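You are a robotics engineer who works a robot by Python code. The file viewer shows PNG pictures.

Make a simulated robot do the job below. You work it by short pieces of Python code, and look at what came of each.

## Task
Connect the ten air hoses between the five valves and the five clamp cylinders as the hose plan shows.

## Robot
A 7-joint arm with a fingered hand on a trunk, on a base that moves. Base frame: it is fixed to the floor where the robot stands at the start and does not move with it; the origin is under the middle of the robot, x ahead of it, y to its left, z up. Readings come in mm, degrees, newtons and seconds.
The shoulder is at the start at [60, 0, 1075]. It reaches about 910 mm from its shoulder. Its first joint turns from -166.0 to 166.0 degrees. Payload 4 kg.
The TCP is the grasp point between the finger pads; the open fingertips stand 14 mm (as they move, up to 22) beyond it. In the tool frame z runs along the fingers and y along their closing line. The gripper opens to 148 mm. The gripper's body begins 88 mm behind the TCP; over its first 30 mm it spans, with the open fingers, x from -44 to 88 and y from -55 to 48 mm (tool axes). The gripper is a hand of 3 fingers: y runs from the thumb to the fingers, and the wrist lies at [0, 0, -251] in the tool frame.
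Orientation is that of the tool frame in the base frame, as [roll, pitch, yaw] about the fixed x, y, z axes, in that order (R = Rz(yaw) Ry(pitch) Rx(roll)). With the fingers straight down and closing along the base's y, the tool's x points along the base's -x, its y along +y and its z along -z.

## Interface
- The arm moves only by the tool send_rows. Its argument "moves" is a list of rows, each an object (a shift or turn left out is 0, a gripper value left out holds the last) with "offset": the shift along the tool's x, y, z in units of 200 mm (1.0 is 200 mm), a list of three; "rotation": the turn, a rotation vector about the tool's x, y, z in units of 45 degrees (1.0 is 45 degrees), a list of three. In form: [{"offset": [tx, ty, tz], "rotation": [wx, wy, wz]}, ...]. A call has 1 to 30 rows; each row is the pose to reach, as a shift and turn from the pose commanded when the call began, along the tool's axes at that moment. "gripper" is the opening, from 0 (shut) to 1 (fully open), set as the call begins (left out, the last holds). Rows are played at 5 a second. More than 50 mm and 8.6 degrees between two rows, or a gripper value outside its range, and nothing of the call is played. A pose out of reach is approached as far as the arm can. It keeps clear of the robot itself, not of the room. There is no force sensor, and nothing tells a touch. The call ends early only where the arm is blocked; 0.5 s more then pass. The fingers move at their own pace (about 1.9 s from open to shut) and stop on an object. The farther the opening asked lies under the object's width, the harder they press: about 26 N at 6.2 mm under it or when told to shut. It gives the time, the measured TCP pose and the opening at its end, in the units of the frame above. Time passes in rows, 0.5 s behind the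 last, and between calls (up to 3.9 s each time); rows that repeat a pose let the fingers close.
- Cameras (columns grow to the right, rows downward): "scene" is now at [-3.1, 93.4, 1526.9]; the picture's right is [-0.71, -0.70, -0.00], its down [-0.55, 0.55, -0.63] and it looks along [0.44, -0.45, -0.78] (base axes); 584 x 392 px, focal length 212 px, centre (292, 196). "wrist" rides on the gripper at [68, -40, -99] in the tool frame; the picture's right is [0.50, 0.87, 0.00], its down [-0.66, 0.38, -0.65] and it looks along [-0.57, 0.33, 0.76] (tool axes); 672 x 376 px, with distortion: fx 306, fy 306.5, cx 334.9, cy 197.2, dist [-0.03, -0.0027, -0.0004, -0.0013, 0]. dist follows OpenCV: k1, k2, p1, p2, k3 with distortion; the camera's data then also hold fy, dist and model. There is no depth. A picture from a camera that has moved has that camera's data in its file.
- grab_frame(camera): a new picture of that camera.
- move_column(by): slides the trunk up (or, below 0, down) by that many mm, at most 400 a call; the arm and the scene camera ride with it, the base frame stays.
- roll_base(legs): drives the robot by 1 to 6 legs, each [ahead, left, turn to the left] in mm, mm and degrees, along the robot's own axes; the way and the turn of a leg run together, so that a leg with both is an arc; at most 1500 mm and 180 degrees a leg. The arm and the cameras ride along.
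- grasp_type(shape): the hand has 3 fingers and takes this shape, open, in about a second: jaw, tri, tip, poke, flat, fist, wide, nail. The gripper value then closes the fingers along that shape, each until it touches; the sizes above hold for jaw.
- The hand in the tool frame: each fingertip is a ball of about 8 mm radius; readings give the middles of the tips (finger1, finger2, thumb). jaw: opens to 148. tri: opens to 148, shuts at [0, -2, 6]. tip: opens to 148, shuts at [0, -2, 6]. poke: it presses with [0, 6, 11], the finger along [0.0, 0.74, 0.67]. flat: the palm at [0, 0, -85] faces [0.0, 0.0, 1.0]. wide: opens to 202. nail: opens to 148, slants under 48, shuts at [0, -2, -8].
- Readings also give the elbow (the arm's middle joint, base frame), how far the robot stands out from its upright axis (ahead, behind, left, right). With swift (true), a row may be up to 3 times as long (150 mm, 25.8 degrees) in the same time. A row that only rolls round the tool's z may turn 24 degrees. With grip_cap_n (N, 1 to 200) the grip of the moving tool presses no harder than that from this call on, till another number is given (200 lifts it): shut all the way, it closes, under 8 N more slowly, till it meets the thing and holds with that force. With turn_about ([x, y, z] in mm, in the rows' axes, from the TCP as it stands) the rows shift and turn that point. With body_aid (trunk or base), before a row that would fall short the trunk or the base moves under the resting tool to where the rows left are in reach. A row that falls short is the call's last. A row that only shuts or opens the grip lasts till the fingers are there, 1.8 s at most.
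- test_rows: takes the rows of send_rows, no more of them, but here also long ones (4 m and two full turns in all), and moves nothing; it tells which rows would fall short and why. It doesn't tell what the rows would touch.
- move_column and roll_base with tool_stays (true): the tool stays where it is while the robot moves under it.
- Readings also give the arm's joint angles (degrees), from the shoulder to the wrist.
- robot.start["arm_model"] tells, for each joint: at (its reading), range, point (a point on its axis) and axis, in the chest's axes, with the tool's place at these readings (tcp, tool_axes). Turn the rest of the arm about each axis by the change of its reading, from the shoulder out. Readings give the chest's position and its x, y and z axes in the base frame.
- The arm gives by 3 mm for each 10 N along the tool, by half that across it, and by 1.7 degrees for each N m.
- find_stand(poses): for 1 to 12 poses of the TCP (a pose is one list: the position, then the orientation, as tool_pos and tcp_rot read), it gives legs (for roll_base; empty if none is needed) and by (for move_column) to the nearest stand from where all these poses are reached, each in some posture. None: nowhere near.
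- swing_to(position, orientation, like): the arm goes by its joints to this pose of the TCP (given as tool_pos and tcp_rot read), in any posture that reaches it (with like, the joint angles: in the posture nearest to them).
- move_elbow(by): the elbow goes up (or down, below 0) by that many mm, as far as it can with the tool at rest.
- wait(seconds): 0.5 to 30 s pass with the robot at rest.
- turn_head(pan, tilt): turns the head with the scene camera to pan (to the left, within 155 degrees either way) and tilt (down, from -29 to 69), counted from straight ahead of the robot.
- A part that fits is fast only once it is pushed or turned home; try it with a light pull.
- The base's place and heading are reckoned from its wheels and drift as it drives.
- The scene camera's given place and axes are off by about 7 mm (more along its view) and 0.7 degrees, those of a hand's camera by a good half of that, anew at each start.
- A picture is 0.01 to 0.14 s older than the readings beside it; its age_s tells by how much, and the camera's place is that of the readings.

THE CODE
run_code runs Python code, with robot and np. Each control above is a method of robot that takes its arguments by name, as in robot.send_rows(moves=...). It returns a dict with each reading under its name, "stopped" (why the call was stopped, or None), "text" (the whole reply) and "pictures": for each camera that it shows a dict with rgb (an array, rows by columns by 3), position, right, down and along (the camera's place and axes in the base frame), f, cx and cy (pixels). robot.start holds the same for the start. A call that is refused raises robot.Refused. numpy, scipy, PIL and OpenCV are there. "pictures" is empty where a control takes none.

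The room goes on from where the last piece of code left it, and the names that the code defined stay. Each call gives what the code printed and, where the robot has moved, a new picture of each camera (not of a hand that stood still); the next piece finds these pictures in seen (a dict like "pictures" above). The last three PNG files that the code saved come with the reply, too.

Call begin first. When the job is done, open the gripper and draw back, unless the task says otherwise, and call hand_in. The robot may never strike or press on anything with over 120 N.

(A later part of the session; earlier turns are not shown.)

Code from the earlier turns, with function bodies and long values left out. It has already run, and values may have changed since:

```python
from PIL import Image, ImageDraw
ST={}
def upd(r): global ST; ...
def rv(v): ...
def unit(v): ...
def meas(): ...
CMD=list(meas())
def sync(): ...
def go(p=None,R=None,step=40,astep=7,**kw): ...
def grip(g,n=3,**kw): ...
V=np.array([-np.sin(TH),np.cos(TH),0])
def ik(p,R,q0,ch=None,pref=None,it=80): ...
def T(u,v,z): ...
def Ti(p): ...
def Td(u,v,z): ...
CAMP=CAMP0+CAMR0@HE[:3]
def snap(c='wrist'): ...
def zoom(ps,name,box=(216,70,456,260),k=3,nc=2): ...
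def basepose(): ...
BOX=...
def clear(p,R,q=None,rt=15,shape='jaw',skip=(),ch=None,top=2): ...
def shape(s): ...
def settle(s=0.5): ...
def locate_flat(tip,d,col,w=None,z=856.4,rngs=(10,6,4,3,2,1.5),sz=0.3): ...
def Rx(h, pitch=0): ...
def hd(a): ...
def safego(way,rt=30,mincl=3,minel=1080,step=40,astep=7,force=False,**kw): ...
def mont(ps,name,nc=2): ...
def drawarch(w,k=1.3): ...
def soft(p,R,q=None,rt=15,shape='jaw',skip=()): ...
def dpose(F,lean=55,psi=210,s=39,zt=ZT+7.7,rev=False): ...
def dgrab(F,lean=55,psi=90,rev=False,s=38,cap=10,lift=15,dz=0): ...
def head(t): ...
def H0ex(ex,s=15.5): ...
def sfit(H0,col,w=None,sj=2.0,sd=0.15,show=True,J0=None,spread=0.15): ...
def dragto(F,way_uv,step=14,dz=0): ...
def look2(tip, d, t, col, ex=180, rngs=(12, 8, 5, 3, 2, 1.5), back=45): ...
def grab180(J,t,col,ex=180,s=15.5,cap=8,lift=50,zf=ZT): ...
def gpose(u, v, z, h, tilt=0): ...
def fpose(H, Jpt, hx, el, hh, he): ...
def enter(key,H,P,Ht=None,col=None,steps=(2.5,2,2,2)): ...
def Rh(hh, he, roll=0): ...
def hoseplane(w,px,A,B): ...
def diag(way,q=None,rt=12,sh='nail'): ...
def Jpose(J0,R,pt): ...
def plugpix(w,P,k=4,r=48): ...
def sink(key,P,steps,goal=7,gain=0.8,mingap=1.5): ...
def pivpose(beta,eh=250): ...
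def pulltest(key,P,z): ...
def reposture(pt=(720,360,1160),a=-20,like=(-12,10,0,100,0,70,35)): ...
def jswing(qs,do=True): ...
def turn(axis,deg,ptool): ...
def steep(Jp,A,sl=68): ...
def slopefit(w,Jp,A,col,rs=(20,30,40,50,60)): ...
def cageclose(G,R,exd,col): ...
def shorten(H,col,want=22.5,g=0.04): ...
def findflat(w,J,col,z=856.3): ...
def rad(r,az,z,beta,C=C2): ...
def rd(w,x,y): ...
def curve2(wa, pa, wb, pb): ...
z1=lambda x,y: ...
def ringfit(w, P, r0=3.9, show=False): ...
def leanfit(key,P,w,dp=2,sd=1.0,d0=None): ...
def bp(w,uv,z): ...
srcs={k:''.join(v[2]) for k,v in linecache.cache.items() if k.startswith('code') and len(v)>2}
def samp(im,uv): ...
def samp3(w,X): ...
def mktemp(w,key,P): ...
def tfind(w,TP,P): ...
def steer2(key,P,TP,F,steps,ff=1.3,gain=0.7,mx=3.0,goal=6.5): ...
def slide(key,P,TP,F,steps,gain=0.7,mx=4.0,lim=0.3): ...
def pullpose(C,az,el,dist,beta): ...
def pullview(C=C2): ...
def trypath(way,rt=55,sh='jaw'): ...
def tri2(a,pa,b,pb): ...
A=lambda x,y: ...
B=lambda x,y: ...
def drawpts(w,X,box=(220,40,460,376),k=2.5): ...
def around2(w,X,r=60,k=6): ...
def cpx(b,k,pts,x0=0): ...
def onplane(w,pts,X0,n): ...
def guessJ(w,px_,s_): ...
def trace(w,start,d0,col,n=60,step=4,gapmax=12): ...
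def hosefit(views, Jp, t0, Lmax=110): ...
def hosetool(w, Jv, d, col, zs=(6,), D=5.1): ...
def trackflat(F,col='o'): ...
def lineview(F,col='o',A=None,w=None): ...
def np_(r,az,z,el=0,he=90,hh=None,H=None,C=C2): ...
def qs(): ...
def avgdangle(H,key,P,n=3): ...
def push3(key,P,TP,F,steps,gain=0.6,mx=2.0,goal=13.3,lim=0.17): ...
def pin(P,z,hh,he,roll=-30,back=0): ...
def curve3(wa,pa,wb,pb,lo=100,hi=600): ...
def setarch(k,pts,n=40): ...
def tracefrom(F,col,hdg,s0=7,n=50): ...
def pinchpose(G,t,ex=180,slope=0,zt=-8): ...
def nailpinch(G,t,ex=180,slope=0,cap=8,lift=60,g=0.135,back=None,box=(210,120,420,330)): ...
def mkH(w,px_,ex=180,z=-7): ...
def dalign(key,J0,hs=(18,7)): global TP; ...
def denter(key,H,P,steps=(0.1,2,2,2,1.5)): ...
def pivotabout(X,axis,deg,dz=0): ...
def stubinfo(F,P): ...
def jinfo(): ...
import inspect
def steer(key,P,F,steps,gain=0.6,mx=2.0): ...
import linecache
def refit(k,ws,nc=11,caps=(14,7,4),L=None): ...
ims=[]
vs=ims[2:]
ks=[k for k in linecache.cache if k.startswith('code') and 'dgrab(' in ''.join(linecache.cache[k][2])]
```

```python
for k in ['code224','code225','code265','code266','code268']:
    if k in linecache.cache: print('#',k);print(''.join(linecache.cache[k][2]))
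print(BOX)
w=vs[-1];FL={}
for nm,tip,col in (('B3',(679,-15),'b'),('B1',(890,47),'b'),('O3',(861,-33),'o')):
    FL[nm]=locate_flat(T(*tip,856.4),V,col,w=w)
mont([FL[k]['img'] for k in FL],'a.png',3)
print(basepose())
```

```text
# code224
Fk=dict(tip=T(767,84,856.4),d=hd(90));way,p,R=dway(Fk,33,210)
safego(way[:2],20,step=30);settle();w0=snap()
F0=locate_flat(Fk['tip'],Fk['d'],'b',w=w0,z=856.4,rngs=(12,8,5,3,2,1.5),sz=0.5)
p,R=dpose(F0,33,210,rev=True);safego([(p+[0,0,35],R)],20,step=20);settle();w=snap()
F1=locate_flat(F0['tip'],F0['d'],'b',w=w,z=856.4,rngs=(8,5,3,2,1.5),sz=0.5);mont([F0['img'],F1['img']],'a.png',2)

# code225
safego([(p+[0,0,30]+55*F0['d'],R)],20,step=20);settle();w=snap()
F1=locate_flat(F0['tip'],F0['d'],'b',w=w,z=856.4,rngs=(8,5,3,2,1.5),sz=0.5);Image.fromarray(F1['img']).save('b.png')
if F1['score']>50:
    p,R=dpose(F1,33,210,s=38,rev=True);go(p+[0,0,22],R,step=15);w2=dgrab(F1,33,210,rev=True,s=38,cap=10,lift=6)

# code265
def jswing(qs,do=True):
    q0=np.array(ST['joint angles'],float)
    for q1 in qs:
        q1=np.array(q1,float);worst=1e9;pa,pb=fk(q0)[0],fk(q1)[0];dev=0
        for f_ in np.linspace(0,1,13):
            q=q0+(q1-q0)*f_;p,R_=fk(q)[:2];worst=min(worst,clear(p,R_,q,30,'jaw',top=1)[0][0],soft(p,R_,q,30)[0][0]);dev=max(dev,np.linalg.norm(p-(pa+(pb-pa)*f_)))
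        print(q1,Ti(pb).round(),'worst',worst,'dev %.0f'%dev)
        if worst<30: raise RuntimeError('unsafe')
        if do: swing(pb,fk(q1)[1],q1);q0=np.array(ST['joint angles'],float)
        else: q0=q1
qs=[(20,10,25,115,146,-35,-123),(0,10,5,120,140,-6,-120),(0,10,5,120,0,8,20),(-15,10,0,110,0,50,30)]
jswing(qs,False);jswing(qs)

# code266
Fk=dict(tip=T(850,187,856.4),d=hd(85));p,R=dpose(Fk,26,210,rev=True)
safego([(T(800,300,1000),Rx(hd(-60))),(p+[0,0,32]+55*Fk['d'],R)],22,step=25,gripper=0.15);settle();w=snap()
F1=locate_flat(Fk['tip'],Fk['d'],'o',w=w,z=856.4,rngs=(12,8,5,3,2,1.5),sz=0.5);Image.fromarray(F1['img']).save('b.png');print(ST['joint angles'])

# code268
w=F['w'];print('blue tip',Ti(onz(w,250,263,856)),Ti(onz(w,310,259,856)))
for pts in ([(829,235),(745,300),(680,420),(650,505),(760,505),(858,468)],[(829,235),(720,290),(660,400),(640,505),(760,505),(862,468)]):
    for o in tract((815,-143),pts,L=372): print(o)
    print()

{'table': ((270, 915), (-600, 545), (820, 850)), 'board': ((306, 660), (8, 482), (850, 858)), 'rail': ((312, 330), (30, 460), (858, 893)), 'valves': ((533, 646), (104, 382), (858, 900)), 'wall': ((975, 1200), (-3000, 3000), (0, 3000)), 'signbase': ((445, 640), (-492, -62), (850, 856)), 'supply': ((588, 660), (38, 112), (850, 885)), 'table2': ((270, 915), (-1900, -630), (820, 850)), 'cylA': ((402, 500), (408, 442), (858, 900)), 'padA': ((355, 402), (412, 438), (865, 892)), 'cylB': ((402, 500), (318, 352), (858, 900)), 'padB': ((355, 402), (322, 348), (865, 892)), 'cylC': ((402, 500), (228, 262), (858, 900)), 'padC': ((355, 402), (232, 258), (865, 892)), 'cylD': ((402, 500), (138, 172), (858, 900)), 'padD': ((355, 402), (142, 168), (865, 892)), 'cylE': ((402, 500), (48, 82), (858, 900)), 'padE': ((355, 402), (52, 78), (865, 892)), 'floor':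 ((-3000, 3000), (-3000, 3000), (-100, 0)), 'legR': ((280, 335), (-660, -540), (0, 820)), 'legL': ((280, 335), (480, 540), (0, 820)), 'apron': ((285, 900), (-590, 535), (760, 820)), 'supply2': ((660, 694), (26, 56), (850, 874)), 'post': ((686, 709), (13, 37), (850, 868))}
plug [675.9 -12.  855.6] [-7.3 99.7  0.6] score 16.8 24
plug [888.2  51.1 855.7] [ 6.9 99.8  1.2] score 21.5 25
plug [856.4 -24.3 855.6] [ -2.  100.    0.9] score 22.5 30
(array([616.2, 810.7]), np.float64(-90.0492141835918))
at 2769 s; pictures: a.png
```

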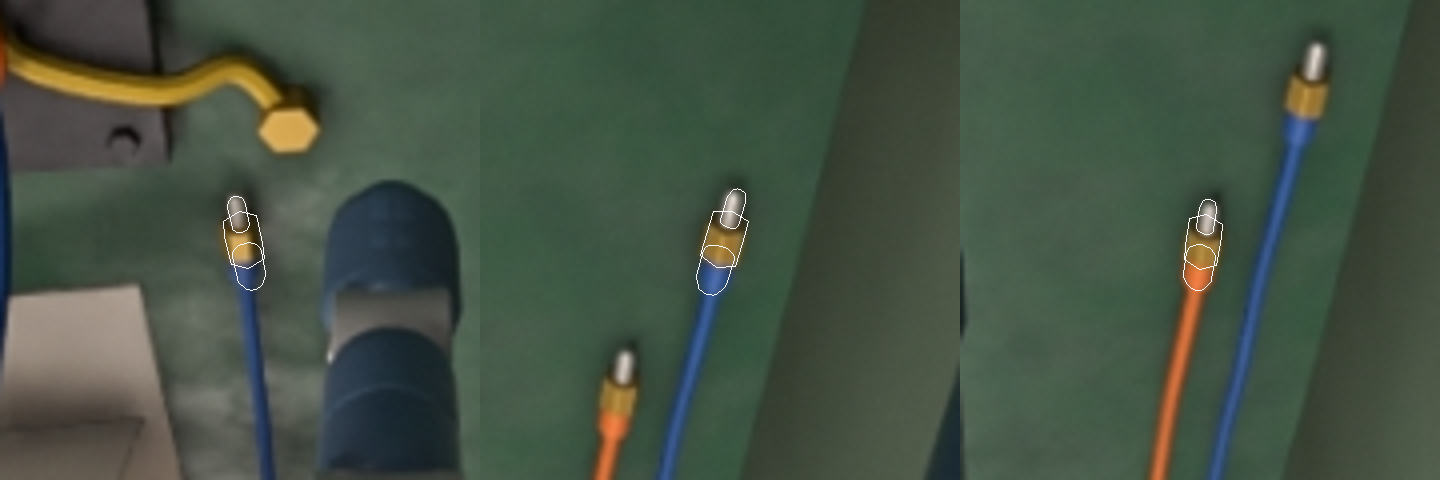

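```python
def dposey(F,lean,yaw=0,psi=210,s=38):
    F2=dict(F);M=F['tip']-s*F['d'];d=rv([0,0,yaw])@unit(F['d']*[1,1,0]);return dpose(dict(tip=M+s*d,d=d),lean,psi,s=s,rev=True)
q0=np.array([-20,85,0,20,0,35,60.])
for nm in ('B1','B3','O3'):
  for sh in (0,30):
    for lean in (36,42,48):
      for yaw in ((0,10) if nm!='B3' else (0,-15,-30)):
        p,R=dposey(FL[nm],lean,yaw);q,e,a=ik(p+sh*V,R,q0,None,it=80)
        H=clear(p,R,None,20,'jaw',top=3)
        print(nm,sh,lean,yaw,'err %.0f %.0f'%(e,a),q.round().astype(int).tolist(),H,soft(p,R,None,20)[0],'cam',Ti(p+R@CAMP).round())
```

```text
B1 0 36 0 err 0 0 [-29, 87, -19, 24, -3, 40, 98] [(-11.7, 'wall', 40), (-3.6, 'table', 12), (26.4, 'apron', 12)] (196, 'Db2b', 36) cam [955.  34. 972.]
B1 0 36 10 err 0 0 [-27, 81, -12, 35, -2, 30, 84] [(-6.4, 'wall', 40), (-3.6, 'table', 12), (26.4, 'apron', 12)] (179, 'Eb4b', 39) cam [951.  45. 972.]
B1 0 42 0 err 0 0 [-35, 82, -27, 40, 0, 26, 103] [(-12.6, 'wall', 40), (-3.9, 'table', 12), (26.1, 'apron', 12)] (189, 'Db2b', 36) cam [956.  45. 968.]
B1 0 42 10 err 0 0 [-31, 77, -18, 48, -1, 17, 87] [(-5.1, 'wall', 40), (-3.9, 'table', 12), (26.1, 'apron', 12)] (167, 'Db2b', 39) cam [950.  57. 968.]
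B1 0 48 0 err 0 0 [-41, 82, -37, 49, 4, 16, 108] [(-13.5, 'wall', 40), (-4.1, 'table', 12), (25.9, 'apron', 12)] (175, 'Db2b', 39) cam [957.  57. 964.]
B1 0 48 10 err 0 0 [-36, 77, -25, 55, 4, 6, 90] [(-4.1, 'table', 12), (-3.8, 'wall', 40), (25.9, 'apron', 12)] (149, 'Db2b', 39) cam [948.  69. 964.]
B1 30 36 0 err 0 0 [-35, 77, -23, 47, 0, 28, 99] [(-11.7, 'wall', 40), (-3.6, 'table', 12), (26.4, 'apron', 12)] (196, 'Db2b', 36) cam [955.  34. 972.]
B1 30 36 10 err 0 0 [-31, 73, -15, 53, 0, 21, 85] [(-6.4, 'wall', 40), (-3.6, 'table', 12), (26.4, 'apron', 12)] (179, 'Eb4b', 39) cam [951.  45. 972.]
B1 30 42 0 err 0 0 [-41, 76, -30, 55, 3, 18, 103] [(-12.6, 'wall', 40), (-3.9, 'table', 12), (26.1, 'apron', 12)] (189, 'Db2b', 36) cam [956.  45. 968.]
B1 30 42 10 err 0 0 [-35, 72, -20, 61, 2, 10, 87] [(-5.1, 'wall', 40), (-3.9, 'table', 12), (26.1, 'apron', 12)] (167, 'Db2b', 39) cam [950.  57. 968.]
B1 30 48 0 err 0 0 [-47, 78, -39, 61, 8, 10, 106] [(-13.5, 'wall', 40), (-4.1, 'table', 12), (25.9, 'apron', 12)] (175, 'Db2b', 39) cam [957.  57. 964.]
B1 30 48 10 err 0 0 [-40, 73, -27, 67, 6, 0, 89] [(-4.1, 'table', 12), (-3.8, 'wall', 40), (25.9, 'apron', 12)] (149, 'Db2b', 39) cam [948.  69. 964.]
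B3 0 36 0 err 0 0 [-5, 90, -1, 15, 2, 39, 60] [(-3.6, 'table', 12), (13.6, 'post', 31), (17.1, 'signbase', 12)] (-11, 'Eb4b', 39) cam [745. -20. 972.]
B3 0 36 -15 err 7 0 [-8, 95, -15, 5, 1, 46, 85] [(-3.6, 'table', 12), (14.7, 'board', 19), (20.3, 'supply2', 19)] (23, 'Eb4b', 39) cam [750. -38. 972.]
B3 0 36 -30 err 24 1 [-11, 96, -23, 3, -1, 53, 106] [(-3.6, 'table', 12), (8.6, 'supply2', 19), (11.3, 'board', 18)] (59, 'Eb4b', 39) cam [751. -57. 972.]
B3 0 42 0 err 0 0 [-5, 80, -1, 40, 1, 18, 60] [(-3.9, 'table', 12), (9.2, 'post', 31), (14.3, 'board', 19)] (-22, 'Eb4b', 39) cam [744.  -8. 968.]
B3 0 42 -15 err 0 0 [-14, 84, -20, 34, 2, 25, 88] [(-3.9, 'table', 12), (9.6, 'board', 19), (14.1, 'supply2', 21)] (18, 'Eb4b', 39) cam [753. -26. 968.]
B3 0 42 -30 err 10 0 [-17, 91, -34, 20, 3, 40, 111] [(-3.9, 'table', 12), (4.6, 'supply2', 19), (7.1, 'board', 18)] (60, 'Eb4b', 39) cam [756. -46. 968.]
B3 0 48 0 err 0 0 [-5, 77, 0, 50, 1, 5, 59] [(-4.1, 'table', 12), (5.5, 'post', 31), (9.2, 'board', 19)] (-29, 'Eb4b', 39) cam [743.   4. 964.]
B3 0 48 -15 err 0 0 [-19, 81, -27, 45, 5, 12, 91] [(-4.1, 'table', 12), (4.4, 'board', 19), (6.8, 'supply', 22)] (18, 'Eb4b', 39) cam [755. -15. 964.]
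B3 0 48 -30 err 0 0 [-21, 92, -43, 24, 5, 34, 117] [(-4.1, 'table', 12), (2.1, 'supply2', 19), (2.9, 'board', 18)] (61, 'Eo4o', 19) cam [761. -36. 964.]
B3 30 36 0 err 0 0 [-5, 75, -1, 47, 2, 22, 60] [(-3.6, 'table', 12), (13.6, 'post', 31), (17.1, 'signbase', 12)] (-11, 'Eb4b', 39) cam [745. -20. 972.]
B3 30 36 -15 err 0 0 [-14, 78, -16, 43, 2, 26, 84] [(-3.6, 'table', 12), (14.7, 'board', 19), (20.3, 'supply2', 19)] (23, 'Eb4b', 39) cam [750. -38. 972.]
B3 30 36 -30 err 0 0 [-17, 86, -27, 28, 3, 41, 106] [(-3.6, 'table', 12), (8.6, 'supply2', 19), (11.3, 'board', 18)] (59, 'Eb4b', 39) cam [751. -57. 972.]
B3 30 42 0 err 0 0 [-5, 72, -1, 57, 1, 9, 60] [(-3.9, 'table', 12), (9.2, 'post', 31), (14.3, 'board', 19)] (-22, 'Eb4b', 39) cam [744.  -8. 968.]
B3 30 42 -15 err 0 0 [-18, 75, -21, 53, 4, 15, 87] [(-3.9, 'table', 12), (9.6, 'board', 19), (14.1, 'supply2', 21)] (18, 'Eb4b', 39) cam [753. -26. 968.]
B3 30 42 -30 err 0 0 [-24, 83, -35, 41, 5, 29, 110] [(-3.9, 'table', 12), (4.6, 'supply2', 19), (7.1, 'board', 18)] (60, 'Eb4b', 39) cam [756. -46. 968.]
B3 30 48 0 err 0 0 [-5, 71, -1, 63, 1, -2, 60] [(-4.1, 'table', 12), (5.5, 'post', 31), (9.2, 'board', 19)] (-29, 'Eb4b', 39) cam [743.   4. 964.]
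B3 30 48 -15 err 0 0 [-23, 76, -28, 60, 7, 5, 90] [(-4.1, 'table', 12), (4.4, 'board', 19), (6.8, 'supply', 22)] (18, 'Eb4b', 39) cam [755. -15. 964.]
B3 30 48 -30 err 0 0 [-30, 84, -45, 48, 10, 21, 114] [(-4.1, 'table', 12), (2.1, 'supply2', 19), (2.9, 'board', 18)] (61, 'Eo4o', 19) cam [761. -36. 964.]
O3 0 36 0 err 49 1 [-20, 87, -5, 20, -10, 38, 86] [(-3.6, 'table', 12), (19.1, 'wall', 40), (26.4, 'apron', 12)] (166, 'Eb4b', 39) cam [925. -36. 972.]
O3 0 36 10 err 44 1 [-18, 87, -1, 20, -4, 36, 69] [(-3.6, 'table', 12), (25.5, 'wall', 40), (26.4, 'apron', 12)] (142, 'Eb4b', 39) cam [919. -24. 972.]
O3 0 42 0 err 35 1 [-19, 89, -2, 20, -20, 32, 93] [(-3.9, 'table', 12), (19.3, 'wall', 40), (26.1, 'apron', 12)] (160, 'Eb4b', 39) cam [925. -24. 968.]
O3 0 42 10 err 27 1 [-17, 89, 1, 20, -10, 29, 72] [(-3.9, 'table', 12), (26.1, 'apron', 12), (28.0, 'wall', 40)] (132, 'Eb4b', 39) cam [917. -13. 968.]
O3 0 48 0 err 29 1 [-19, 99, 12, 3, -37, 34, 95] [(-4.1, 'table', 12), (19.6, 'wall', 40), (25.9, 'apron', 12)] (157, 'Eb4b', 39) cam [924. -12. 964.]
O3 0 48 10 err 15 0 [-15, 91, 12, 20, -30, 23, 81] [(-4.1, 'table', 12), (25.9, 'apron', 12), (30.4, 'wall', 40)] (125, 'Eb4b', 39) cam [915.  -1. 964.]
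O3 30 36 0 err 22 1 [-21, 88, -7, 20, -9, 38, 87] [(-3.6, 'table', 12), (19.1, 'wall', 40), (26.4, 'apron', 12)] (166, 'Eb4b', 39) cam [925. -36. 972.]
O3 30 36 10 err 17 0 [-19, 88, -2, 20, -4, 36, 71] [(-3.6, 'table', 12), (25.5, 'wall', 40), (26.4, 'apron', 12)] (142, 'Eb4b', 39) cam [919. -24. 972.]
O3 30 42 0 err 5 0 [-23, 90, -14, 19, -7, 33, 91] [(-3.9, 'table', 12), (19.3, 'wall', 40), (26.1, 'apron', 12)] (160, 'Eb4b', 39) cam [925. -24. 968.]
O3 30 42 10 err 0 0 [-20, 89, -6, 22, -2, 28, 72] [(-3.9, 'table', 12), (26.1, 'apron', 12), (28.0, 'wall', 40)] (132, 'Eb4b', 39) cam [917. -13. 968.]
O3 30 48 0 err 0 0 [-29, 86, -25, 33, -1, 19, 96] [(-4.1, 'table', 12), (19.6, 'wall', 40), (25.9, 'apron', 12)] (157, 'Eb4b', 39) cam [924. -12. 964.]
O3 30 48 10 err 0 0 [-22, 82, -11, 39, 0, 12, 74] [(-4.1, 'table', 12), (25.9, 'apron', 12), (30.4, 'wall', 40)] (125, 'Eb4b', 39) cam [915.  -1. 964.]
at 2769 s; pictures: none, as the robot has not moved
```

```python
shape('jaw');grip(0.15,n=5)
F0=FL['B1'];p,R=dposey(F0,39,5,psi=90)
way=[(T(800,220,1020),Rx(hd(30),0)),(T(860,140,940),dposey(F0,25,5,psi=90)[1]),(p+[0,0,30]+55*F0['d'],R)]
diag(way+[(p,R)],rt=20,sh='jaw')
safego(way,20,step=25);settle();w=snap()
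F1=locate_flat(F0['tip'],F0['d'],'b',w=w,z=856.4,rngs=(10,8,5,3,2,1.5),sz=0.5);Image.fromarray(F1['img']).save('b.png')
```

```text
[ 800.  220. 1020.] wr [ 800.  220. 1271.] [-22, 43, -4, 73, 3, 64, -13] err 0 (105.9, 'wall', 40) [(107, 'Db2b', 24), (126, 'Eb4b', 19)]
[860. 140. 940.] wr [ 858.  246. 1167.] [-15, 52, 17, 78, -42, 34, -126] err 0 (59.7, 'wall', 19) [(116, 'Eb4b', 40), (124, 'Db2b', 7)]
[889.  67. 896.] wr [ 886.  225. 1091.] [-26, 64, 2, 65, -52, 22, -110] err 0 (26.9, 'table', 0) [(143, 'Eb4b', 40), (168, 'Db2b', 36)]
[886.  12. 865.] wr [ 883.  170. 1060.] [-21, 80, 12, 39, -48, 31, -127] err 0 (-3.7, 'table', 0) [(148, 'Db2b', 51), (161, 'Eb4b', 40)]
err 0 marg 42(q6) q [-26, 64, 2, 65, -52, 22, -110] clear (26.9, 'table', 0) at 41/42 soft - elb 1270
plug [886.6  49.6 855.3] [ -0.6 100.    1.8] score 87.5 106
at 2781 s; pictures: scene, wrist, b.png
```

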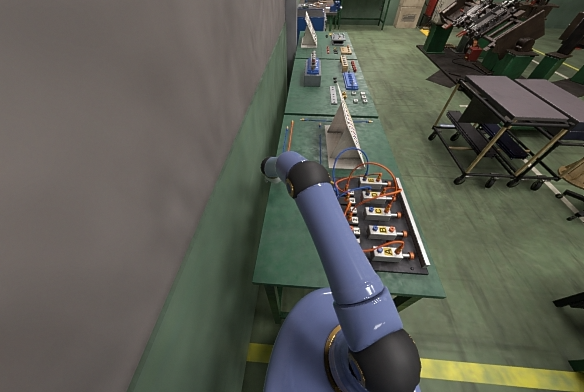

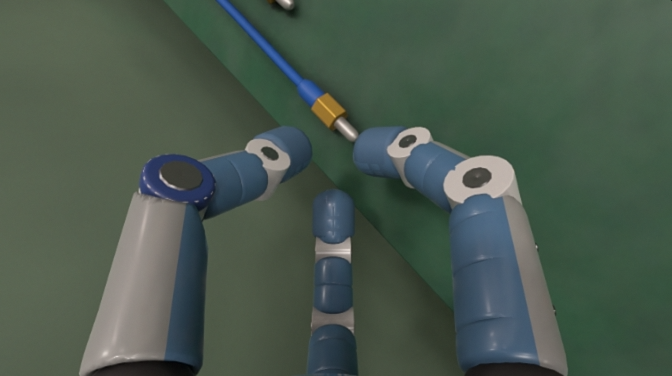

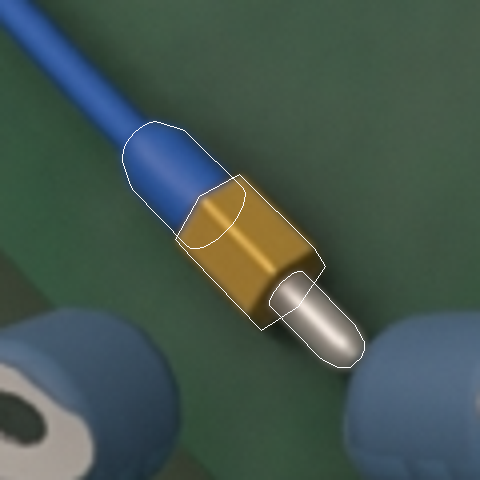

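```python
p,R=dpose(F1,38,90,s=25,rev=True);go(p+[0,0,25],R,step=15);w2=dgrab(F1,38,90,rev=True,s=25,cap=8,lift=2,dz=0.5)
```

```text
lag [-0.4  2.3  4.1] [[16.3, 9.4, 5.7], [-17.1, 9.0, 6.2], [0.5, -19.6, 5.7]]
(5.5, [[11.4, 4.0, 4.9], [-10.1, 4.3, 5.0], [0.0, -4.1, 4.2]])
lag [-0.4  2.3  4. ]
5.8 [[11.4, 4.0, 4.9], [-10.1, 4.3, 5.0], [0.0, -4.1, 4.2]]
at 2789 s; pictures: scene, wrist, a.png
```

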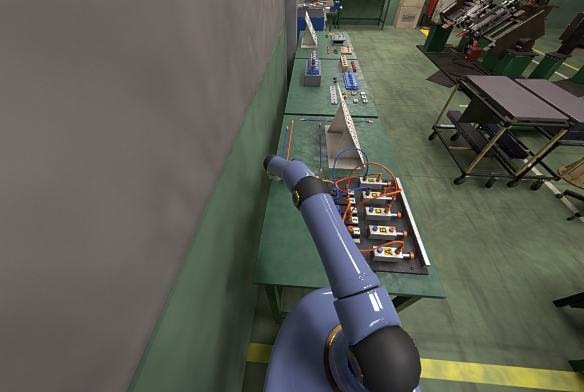

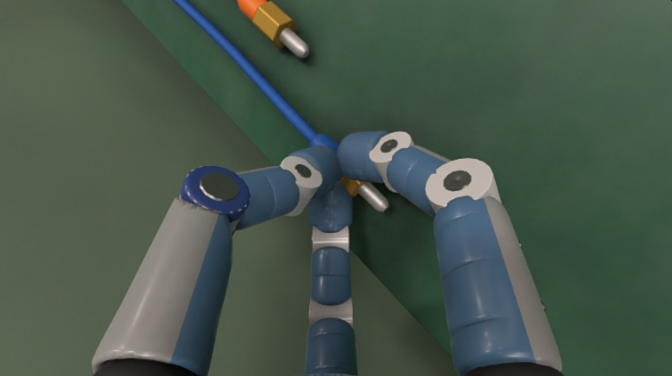

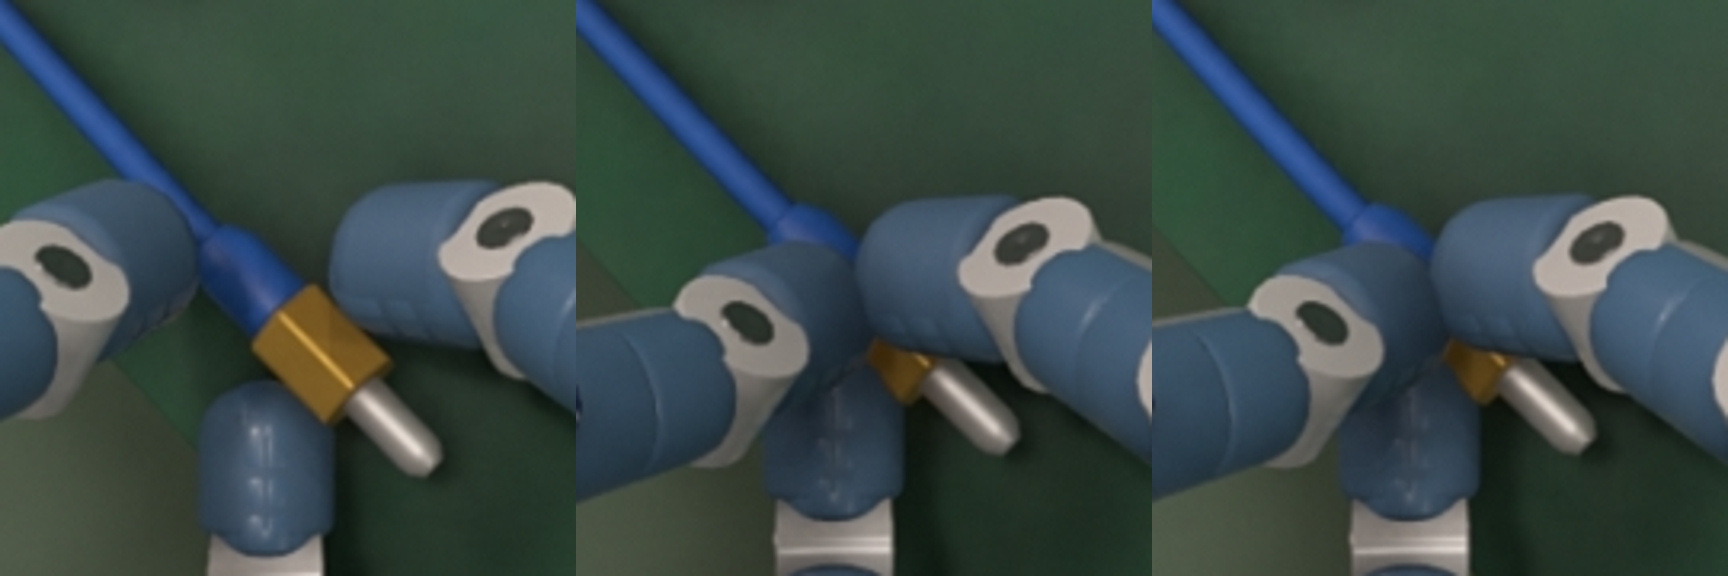

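```python
w0=snap();go(CMD[0]+Td(0,12,-1.5),step=4);w1=snap();print(ST['finger_gap'],ST['fingertips'])
zoom([w0,w1],'a.png',(230,10,430,250),3,2)
```

```text
5.8 [[11.4, 4.0, 4.9], [-10.1, 4.3, 5.0], [0.0, -4.1, 4.2]]
at 2790 s; pictures: scene, wrist, a.png
```

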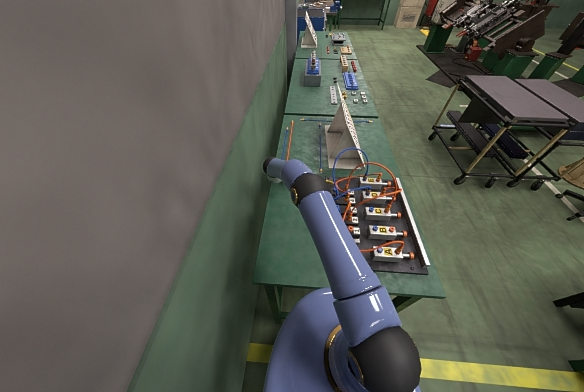

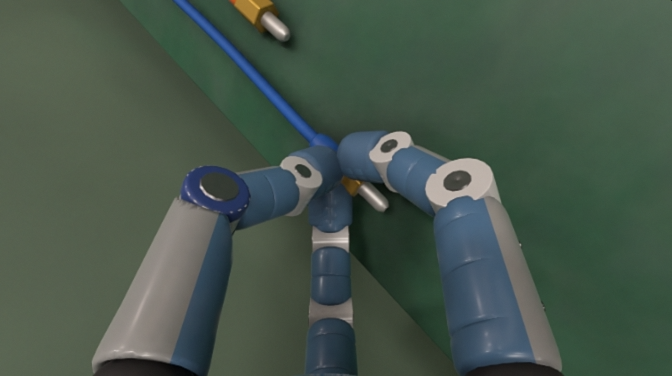

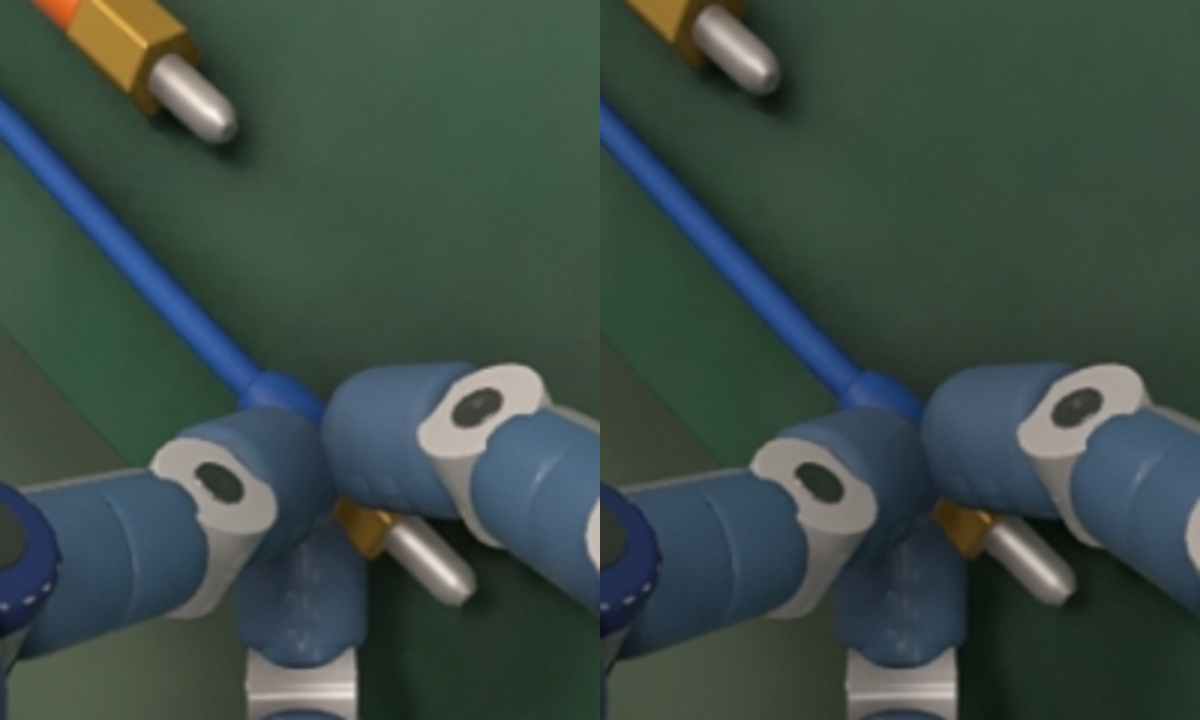

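```python
F1['tip']=F1['tip']+Td(0,12,0)
ws=dragto(F1,[(884,150),(872,310)],step=12)
go(CMD[0]-[0,0,1.5],step=2);grip(0.15,n=4);go(CMD[0]+[0,0,30],step=8);w=snap()
F2=locate_flat(T(872,310,856.4),V,'b',w=w,z=856.4,rngs=(12,8,5,3,2,1.5),sz=0.5);Image.fromarray(F2['img']).save('b.png');qs()
```

```text
err 0 marg 48(q2) q [-37, 61, -12, 80, -56, 12, -94] clear (-0.5, 'table', 0) at 0/4 soft - elb 1238
6.5 [[11.4, 4.0, 4.9], [-10.3, 4.9, 4.8], [-0.3, -4.1, 2.9]]
err 0 marg 32(q4) q [-78, 62, -48, 115, -43, -14, -77] clear (-0.5, 'table', 0) at 0/7 soft - elb 1295
5.8 [[11.2, 4.6, 4.8], [-10.3, 4.9, 4.8], [-0.3, -4.1, 2.9]]
plug [868.6 307.  855.7] [ -2.3 100.    0.4] score 23.0 31
[-77, 54, -47, 117, -46, -9, -79] gap 21.9
at 2799 s; pictures: scene, wrist, b.png
```

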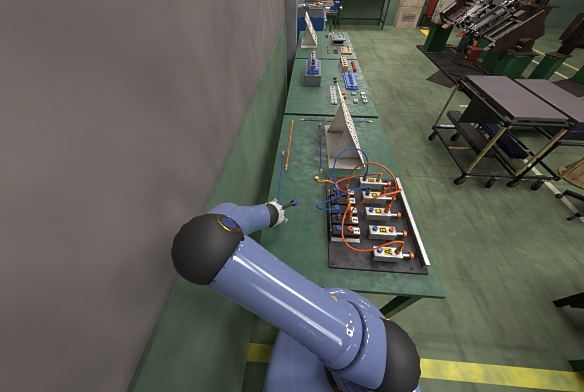

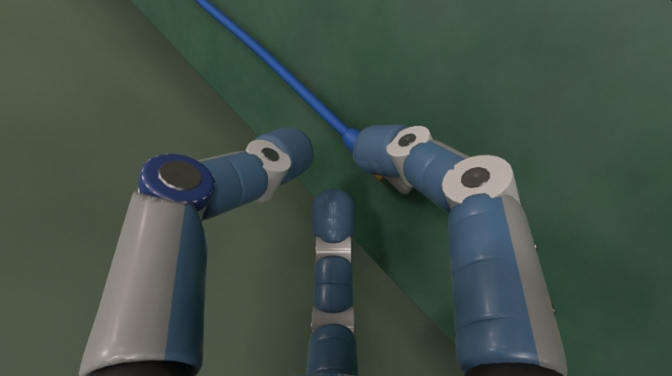

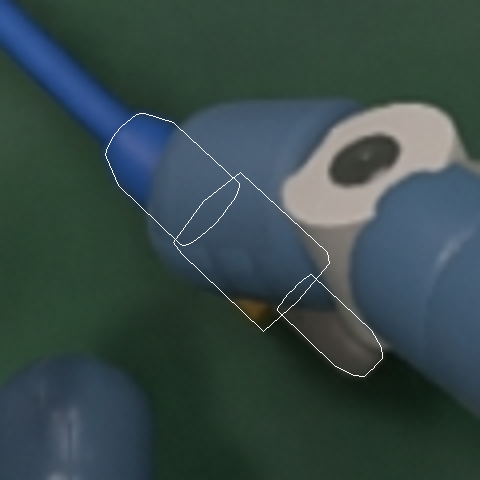

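```python
print(Ti(np.array(ST['elbow'])),clear(*meas(),np.array(ST['joint angles']),20,'jaw',top=3))
r=upd(robot.move_elbow(by=50));sync();qs();print(Ti(np.array(ST['elbow'])))
```

```text
[ 891.4  664.8 1333.6] [(21.1, 'wall', 47), (30.6, 'table', 12), (60.6, 'apron', 12)]
[-69, 48, -36, 117, 17, -6, -149] gap 21.9
[ 862.3  630.7 1355.1]
at 2800 s; pictures: scene, wrist
```

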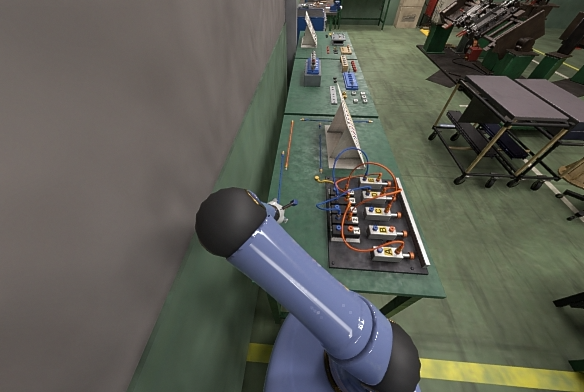

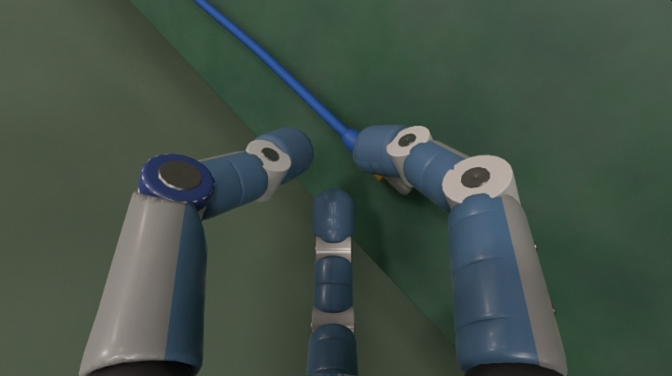

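```python
print(head(CMD[1][:,0]))
a0=head(CMD[1][:,0]);way=[(T(850,280,930),Rx(hd(150),0))]
safego(way,20,step=20,astep=5);qs()
r=upd(robot.move_elbow(by=40));sync();qs();print(Ti(np.array(ST['elbow'])))
way=[(T(820,280,940),Rx(hd(a),0)) for a in (100,40,-20,-88)]
diag(way,rt=20,sh='jaw')
```

```text
-179.64921418359182
err 0 marg 24(q7) q [-45, 48, -28, 87, 26, 51, -142] clear (33.6, 'table', 0) at 0/10 soft - elb 1359
[-45, 48, -27, 88, 26, 51, -142] gap 21.9
[-39, 46, -19, 88, 18, 49, -136] gap 21.9
[ 774.7  538.  1365.7]
[820. 280. 940.] wr [ 820.  280. 1191.] [-45, 46, -31, 91, 28, 51, -97] err 0 (76.0, 'table', 0) [(62, 'Db2b', 31), (155, 'Eb4b', 31)]
[820. 280. 940.] wr [ 820.  280. 1191.] [-52, 51, -44, 91, 40, 56, -45] err 0 (76.0, 'table', 0) [(87, 'Db2b', 31), (164, 'Eb4b', 19)]
[820. 280. 940.] wr [ 820.  280. 1191.] [-58, 56, -55, 91, 51, 61, 9] err 0 (45.1, 'wall', 40) [(62, 'Db2b', 19), (155, 'Eb4b', 19)]
[820. 280. 940.] wr [ 820.  280. 1191.] [-63, 63, -65, 91, 61, 68, 72] err 0 (38.2, 'wall', 47) [(90, 'Db2b', 5), (159, 'Eb4b', 7)]
at 2803 s; pictures: scene, wrist
```

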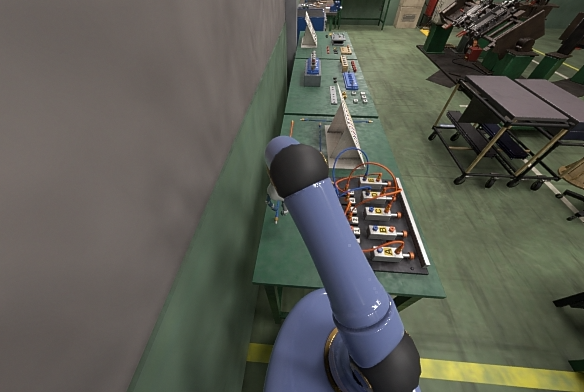

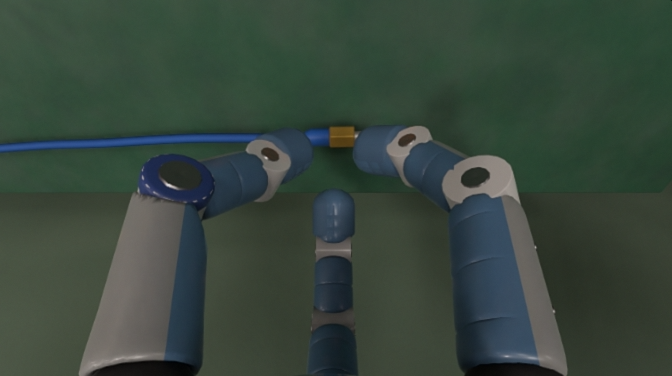

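```python
def elbup(by=60):
    upd(robot.move_elbow(by=by));qs();print('elbow',Ti(np.array(ST['elbow'])).round())
elbup(30)
safego([(T(820,280,950),Rx(hd(a),0)) for a in (100,30)],20,step=25,astep=8);elbup(40)
safego([(T(820,280,950),Rx(hd(a),0)) for a in (-30,-88)],20,step=25,astep=8);elbup(40)
shape('nail');grip(0.16,n=3)
F,J,t=look2(F2['tip'],F2['d'],F2['d'],'b');Image.fromarray(F['img']).save('b.png');qs()
```

```text
[-29, 45, -3, 88, 3, 48, -126] gap 21.9
elbow [ 740.  520. 1371.]
err 0 marg 50(q7) q [-45, 45, -32, 91, 28, 52, -27] clear (65.4, 'wall', 19) at 0/25 soft - elb 1372
[-41, 43, -26, 91, 23, 51, -23] gap 21.9
elbow [ 771.  550. 1379.]
err 0 marg 56(q6) q [-56, 52, -51, 91, 46, 59, 80] clear (43.9, 'wall', 40) at 12/25 soft - elb 1344
[-40, 43, -23, 91, 20, 50, 96] gap 21.9
elbow [ 767.  547. 1381.]
err 0 marg 53(q4) q [-43, 49, -20, 94, 24, 41, 99] clear (30.1, 'table', 0) at 3/4 soft - elb 1352
plug [870.6 306.9 856.1] [-1.5 99.9  4.3] score 86.2 104
hose not seen
J [871.3 261.  854.1] t [ -2.3 100.    0.4]
[-43, 49, -20, 94, 24, 41, 99] gap 23.3
at 2819 s; pictures: scene, wrist, b.png
```

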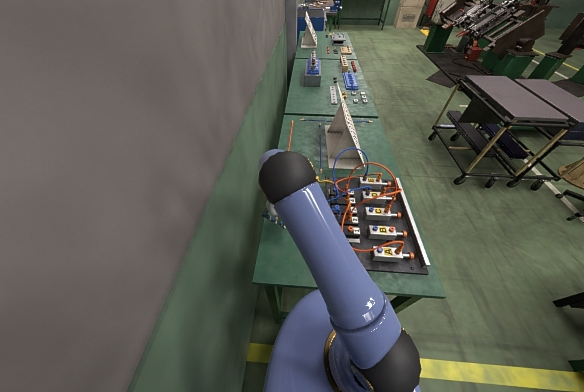

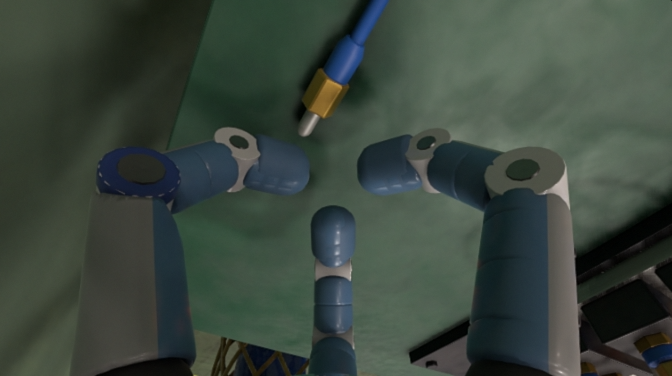

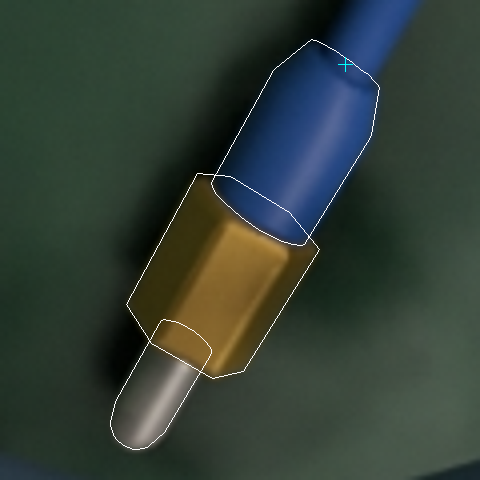

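```python
w2=grab180(J,t,'b',s=17,cap=8,lift=60)
```

```text
err 0 marg 59(q4) q [-39, 59, -21, 75, 23, 50, 101] clear (19.2, 'table', 0) at 2/3 soft - elb 1302
closed 5.9 [[12.2, 6.2, -8.0], [-9.3, 6.3, -8.0], [-0.8, -11.3, -7.4]]
gap 6.0 [[12.2, 6.2, -8.0], [-9.3, 6.3, -8.0], [-0.8, -11.3, -7.4]]
at 2826 s; pictures: scene, wrist, a.png
```

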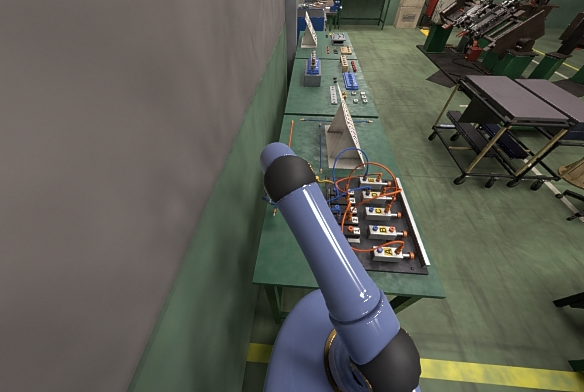

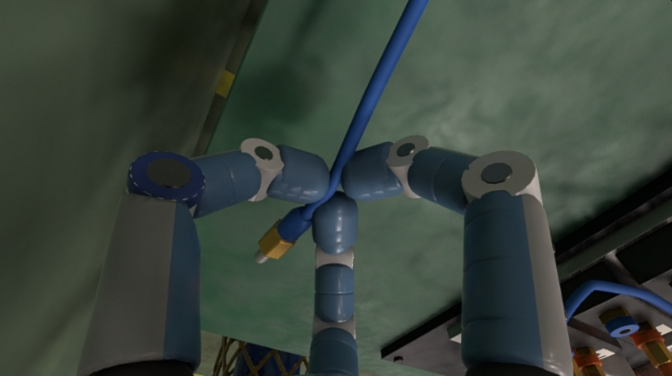

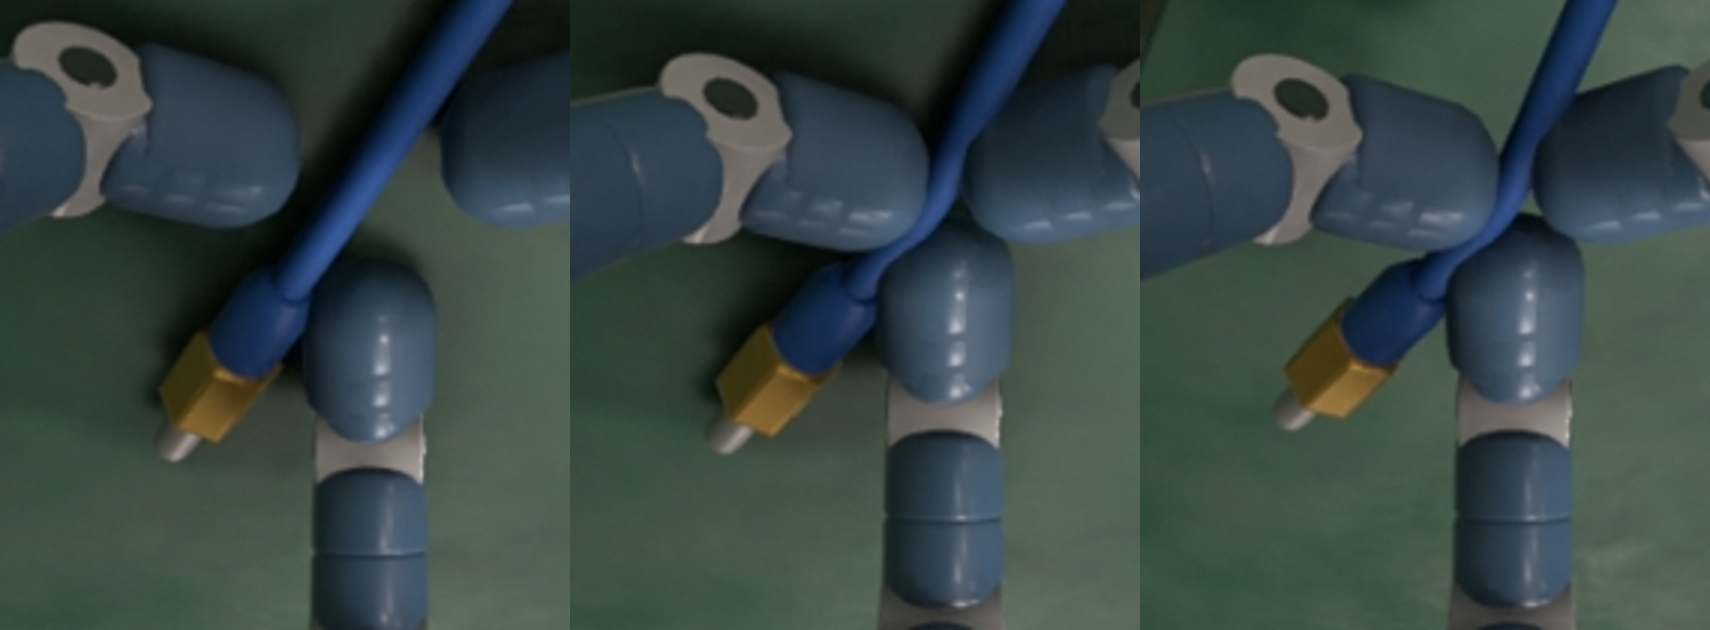

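```python
H=sfit(H0ex(180,17),'b',w2,sd=0.3);print(H['tip'],H['d'])
print(type(srcs),len(srcs))
ks=sorted([k for k in linecache.cache if k.startswith('code')],key=lambda k:int(k[4:]));print(ks[0],len(ks))
import re
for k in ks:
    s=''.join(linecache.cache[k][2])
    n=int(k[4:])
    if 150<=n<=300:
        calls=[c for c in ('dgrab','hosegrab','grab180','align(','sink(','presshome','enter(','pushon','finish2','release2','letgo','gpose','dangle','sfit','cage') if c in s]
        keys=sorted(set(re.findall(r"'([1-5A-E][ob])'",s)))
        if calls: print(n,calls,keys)
```

```text
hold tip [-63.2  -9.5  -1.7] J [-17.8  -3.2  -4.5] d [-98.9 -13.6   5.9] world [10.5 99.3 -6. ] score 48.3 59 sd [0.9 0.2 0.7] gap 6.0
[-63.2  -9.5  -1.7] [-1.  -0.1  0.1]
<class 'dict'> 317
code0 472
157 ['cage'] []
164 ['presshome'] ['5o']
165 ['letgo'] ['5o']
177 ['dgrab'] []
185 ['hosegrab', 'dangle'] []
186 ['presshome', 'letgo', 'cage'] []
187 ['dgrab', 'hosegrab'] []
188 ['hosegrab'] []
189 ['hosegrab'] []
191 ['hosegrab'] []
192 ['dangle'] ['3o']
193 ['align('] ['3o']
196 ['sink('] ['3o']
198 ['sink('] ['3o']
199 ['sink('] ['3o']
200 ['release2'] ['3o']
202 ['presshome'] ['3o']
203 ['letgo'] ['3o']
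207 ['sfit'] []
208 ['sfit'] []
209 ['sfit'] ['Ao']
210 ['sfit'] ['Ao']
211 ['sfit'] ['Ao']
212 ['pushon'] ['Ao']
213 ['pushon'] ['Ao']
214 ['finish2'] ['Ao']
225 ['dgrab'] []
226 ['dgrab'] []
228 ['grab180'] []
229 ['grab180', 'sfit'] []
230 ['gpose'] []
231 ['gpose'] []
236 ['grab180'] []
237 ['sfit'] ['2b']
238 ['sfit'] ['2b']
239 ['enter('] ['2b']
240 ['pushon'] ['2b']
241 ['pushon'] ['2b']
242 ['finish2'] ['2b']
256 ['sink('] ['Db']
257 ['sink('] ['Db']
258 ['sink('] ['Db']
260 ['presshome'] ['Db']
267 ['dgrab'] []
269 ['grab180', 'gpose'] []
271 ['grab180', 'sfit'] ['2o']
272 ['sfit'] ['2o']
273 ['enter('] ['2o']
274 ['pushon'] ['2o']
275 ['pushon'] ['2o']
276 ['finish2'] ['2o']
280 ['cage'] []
at 2826 s; pictures: none, as the robot has not moved
```

```python
way=[fpose(H,(858,340,1000),-85,3,95,87),fpose(H,(820,425,1080),-68,3,112,87),fpose(H,(755,455,1120),-35,3,145,87),fpose(H,(725,440,1130),-5,10,175,80),
 fpose(H,(705,425,1135),-2,45,178,45),fpose(H,(670,405,1135),0,80,178,10),fpose(H,(600,375,1110),0,90,175,0),fpose(H,(520,350,1050),0,90,172,0),fpose(H,(481,335,1000),0,90,170,0),fpose(H,(481,335,946),0,90,170,0)]
q=diag(way)
```

```text
[859. 322. 995.] wr [ 859.  320. 1246.] [-45, 35, -22, 94, 16, 54, 94] err 0 (32.7, 'wall', 40) [(150, 'Db2b', 3), (222, 'Eb4b', 7)]
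[ 826.  408. 1075.] wr [ 827.  406. 1326.] [-51, 14, -22, 110, 7, 57, 85] err 0 (49.4, 'wall', 40) [(194, 'Db2b', 3), (261, 'Ao3o', 15)]
[ 769.  444. 1115.] wr [ 771.  443. 1366.] [-47, 1, -21, 118, 0, 61, 53] err 0 (94.0, 'wall', 40) [(214, 'Db2b', 15), (247, 'Do2o', 19)]
[ 743.  438. 1128.] wr [ 715.  440. 1377.] [-44, -3, -26, 120, 6, 60, 12] err 0 (147.2, 'wall', 40) [(201, 'Db2b', 15), (221, 'Do2o', 19)]
[ 721.  424. 1144.] wr [ 555.  430. 1331.] [-33, 2, -44, 125, 46, 70, -40] err 0 (211.0, '2b', 19) [(181, 'Do2o', 19), (186, 'Db2b', 18)]
[ 678.  404. 1152.] wr [ 434.  413. 1210.] [-8, 30, -43, 121, 69, 110, -74] err 0 (175.7, '2b', 19) [(122, 'Do2o', 36), (157, 'Db2b', 19)]
[ 605.  374. 1128.] wr [ 356.  396. 1143.] [18, 41, -23, 109, 68, 114, -76] err 0 (137.0, '2o', 19) [(59, 'Do2o', 22), (112, 'Ao3o', 36)]
[ 525.  349. 1068.] wr [ 277.  383. 1083.] [31, 54, -16, 93, 65, 114, -74] err 0 (86.5, 'Ao', 36) [(19, 'Do2o', 17), (70, 'Ao3o', 36)]
[ 486.  333. 1018.] wr [ 240.  377. 1033.] [36, 64, -14, 82, 66, 114, -73] err 0 (54.0, 'Co', 19) [(19, 'Do2o', 5), (34, 'Ao3o', 31)]
[486. 333. 964.] wr [240. 377. 979.] [37, 72, -13, 77, 66, 112, -75] err 0 (6.5, 'Bo', 21) [(16, 'Ao3o', 33), (46, 'Do2o', 7)]
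at 2826 s; pictures: none, as the robot has not moved
```

```python
wayA=[fpose(H,(870,340,1010),-88,0,92,90),fpose(H,(875,420,1140),-88,-12,92,102),fpose(H,(875,470,1255),-88,-20,92,110)]
wayB=[fpose(H,(800,440,1255),-55,-20,125,110),fpose(H,(735,380,1245),-22,-12,158,102),fpose(H,(690,360,1215),-8,15,172,75),
 fpose(H,(650,360,1175),-4,50,176,40),fpose(H,(600,360,1120),0,80,175,10),fpose(H,(520,350,1050),0,90,170,0),fpose(H,(481,335,1000),0,90,168,0),fpose(H,(481,335,946),0,90,168,0)]
q=diag(wayA+wayB)
```

```text
[ 870.  322. 1004.] wr [ 870.  307. 1255.] [-45, 37, -22, 89, 17, 60, 98] err 0 (24.8, 'wall', 40) [(161, 'Db2b', 3), (230, 'Eb4b', 7)]
[ 875.  404. 1131.] wr [ 877.  337. 1373.] [-48, 26, -22, 85, 16, 85, 103] err 0 (19.2, 'wall', 40) [(248, 'Db2b', 3), (314, 'Eb4b', 7)]
[ 875.  455. 1244.] wr [ 878.  356. 1474.] [-49, 21, -22, 74, 18, 107, 109] err 0 (18.8, 'wall', 40) [(334, 'Ao3o', 42), (344, 'Db2b', 5)]
[ 808.  427. 1244.] wr [ 865.  346. 1474.] [-44, 21, -18, 74, 3, 109, 73] err 0 (37.7, 'wall', 40) [(313, 'Db2b', 3), (334, 'Ao3o', 42)]
[ 750.  373. 1236.] wr [ 812.  348. 1478.] [-38, 15, -16, 81, -7, 95, 36] err 0 (91.9, 'wall', 40) [(282, 'Db2b', 0), (288, 'Do2o', 15)]
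[ 708.  357. 1214.] wr [ 658.  364. 1460.] [-24, 5, -20, 96, 13, 76, 2] err 0 (190.3, 'wall', 40) [(230, 'Do2o', 15), (244, 'Db2b', 15)]
[ 666.  358. 1185.] wr [ 484.  371. 1358.] [-5, 13, -28, 107, 49, 85, -42] err 0 (222.4, '2b', 15) [(154, 'Do2o', 19), (194, 'Co5o', 19)]
[ 608.  359. 1137.] wr [ 365.  380. 1195.] [14, 35, -25, 107, 66, 108, -70] err 0 (150.9, '2o', 19) [(66, 'Do2o', 21), (135, 'Co5o', 36)]
[ 525.  348. 1068.] wr [ 279.  392. 1083.] [30, 54, -18, 95, 67, 114, -75] err 0 (85.0, 'Ao', 36) [(20, 'Do2o', 17), (68, 'Ao3o', 36)]
[ 486.  333. 1018.] wr [ 241.  385. 1033.] [35, 64, -16, 84, 68, 114, -74] err 0 (55.1, 'Co', 19) [(19, 'Do2o', 5), (34, 'Ao3o', 31)]
[486. 333. 964.] wr [241. 385. 979.] [36, 71, -15, 79, 69, 112, -77] err 0 (5.3, 'Bo', 21) [(15, 'Ao3o', 33), (46, 'Do2o', 7)]
at 2826 s; pictures: none, as the robot has not moved
```

```python
print(grip(0,n=3,grip_cap_n=13))
wayA=[fpose(H,(862,340,1010),-88,0,92,90),fpose(H,(865,420,1140),-88,-12,92,102),fpose(H,(865,470,1245),-88,-20,92,110)]
safego(wayA[:2],12,step=14,astep=4);print(ST['finger_gap']);w0=snap();s0=snap('scene')
if ST['finger_gap']>3:
    safego(wayA[2:],12,step=12,astep=4);settle(1);w1=snap();s1=snap('scene');qs()
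    zoom([s0,s1],'a.png',(160,60,420,330),2.5,2);mont([w0,w1],'b.png',2)
```

```text
(4.5, [[12.2, 6.2, -8.0], [-9.3, 6.3, -8.0], [0.4, -10.4, -7.5]])
err 0 marg 30(q6) q [-48, 25, -23, 87, 15, 85, 102] clear (29.2, 'wall', 40) at 11/12 soft - elb 1343
4.1
err 0 marg 10(q6) q [-48, 20, -21, 77, 17, 105, 108] clear (28.8, 'wall', 40) at 4/5 soft - elb 1452
[-48, 20, -20, 78, 17, 105, 108] gap 4.0
at 2835 s; pictures: scene, wrist, a.png, b.png
```

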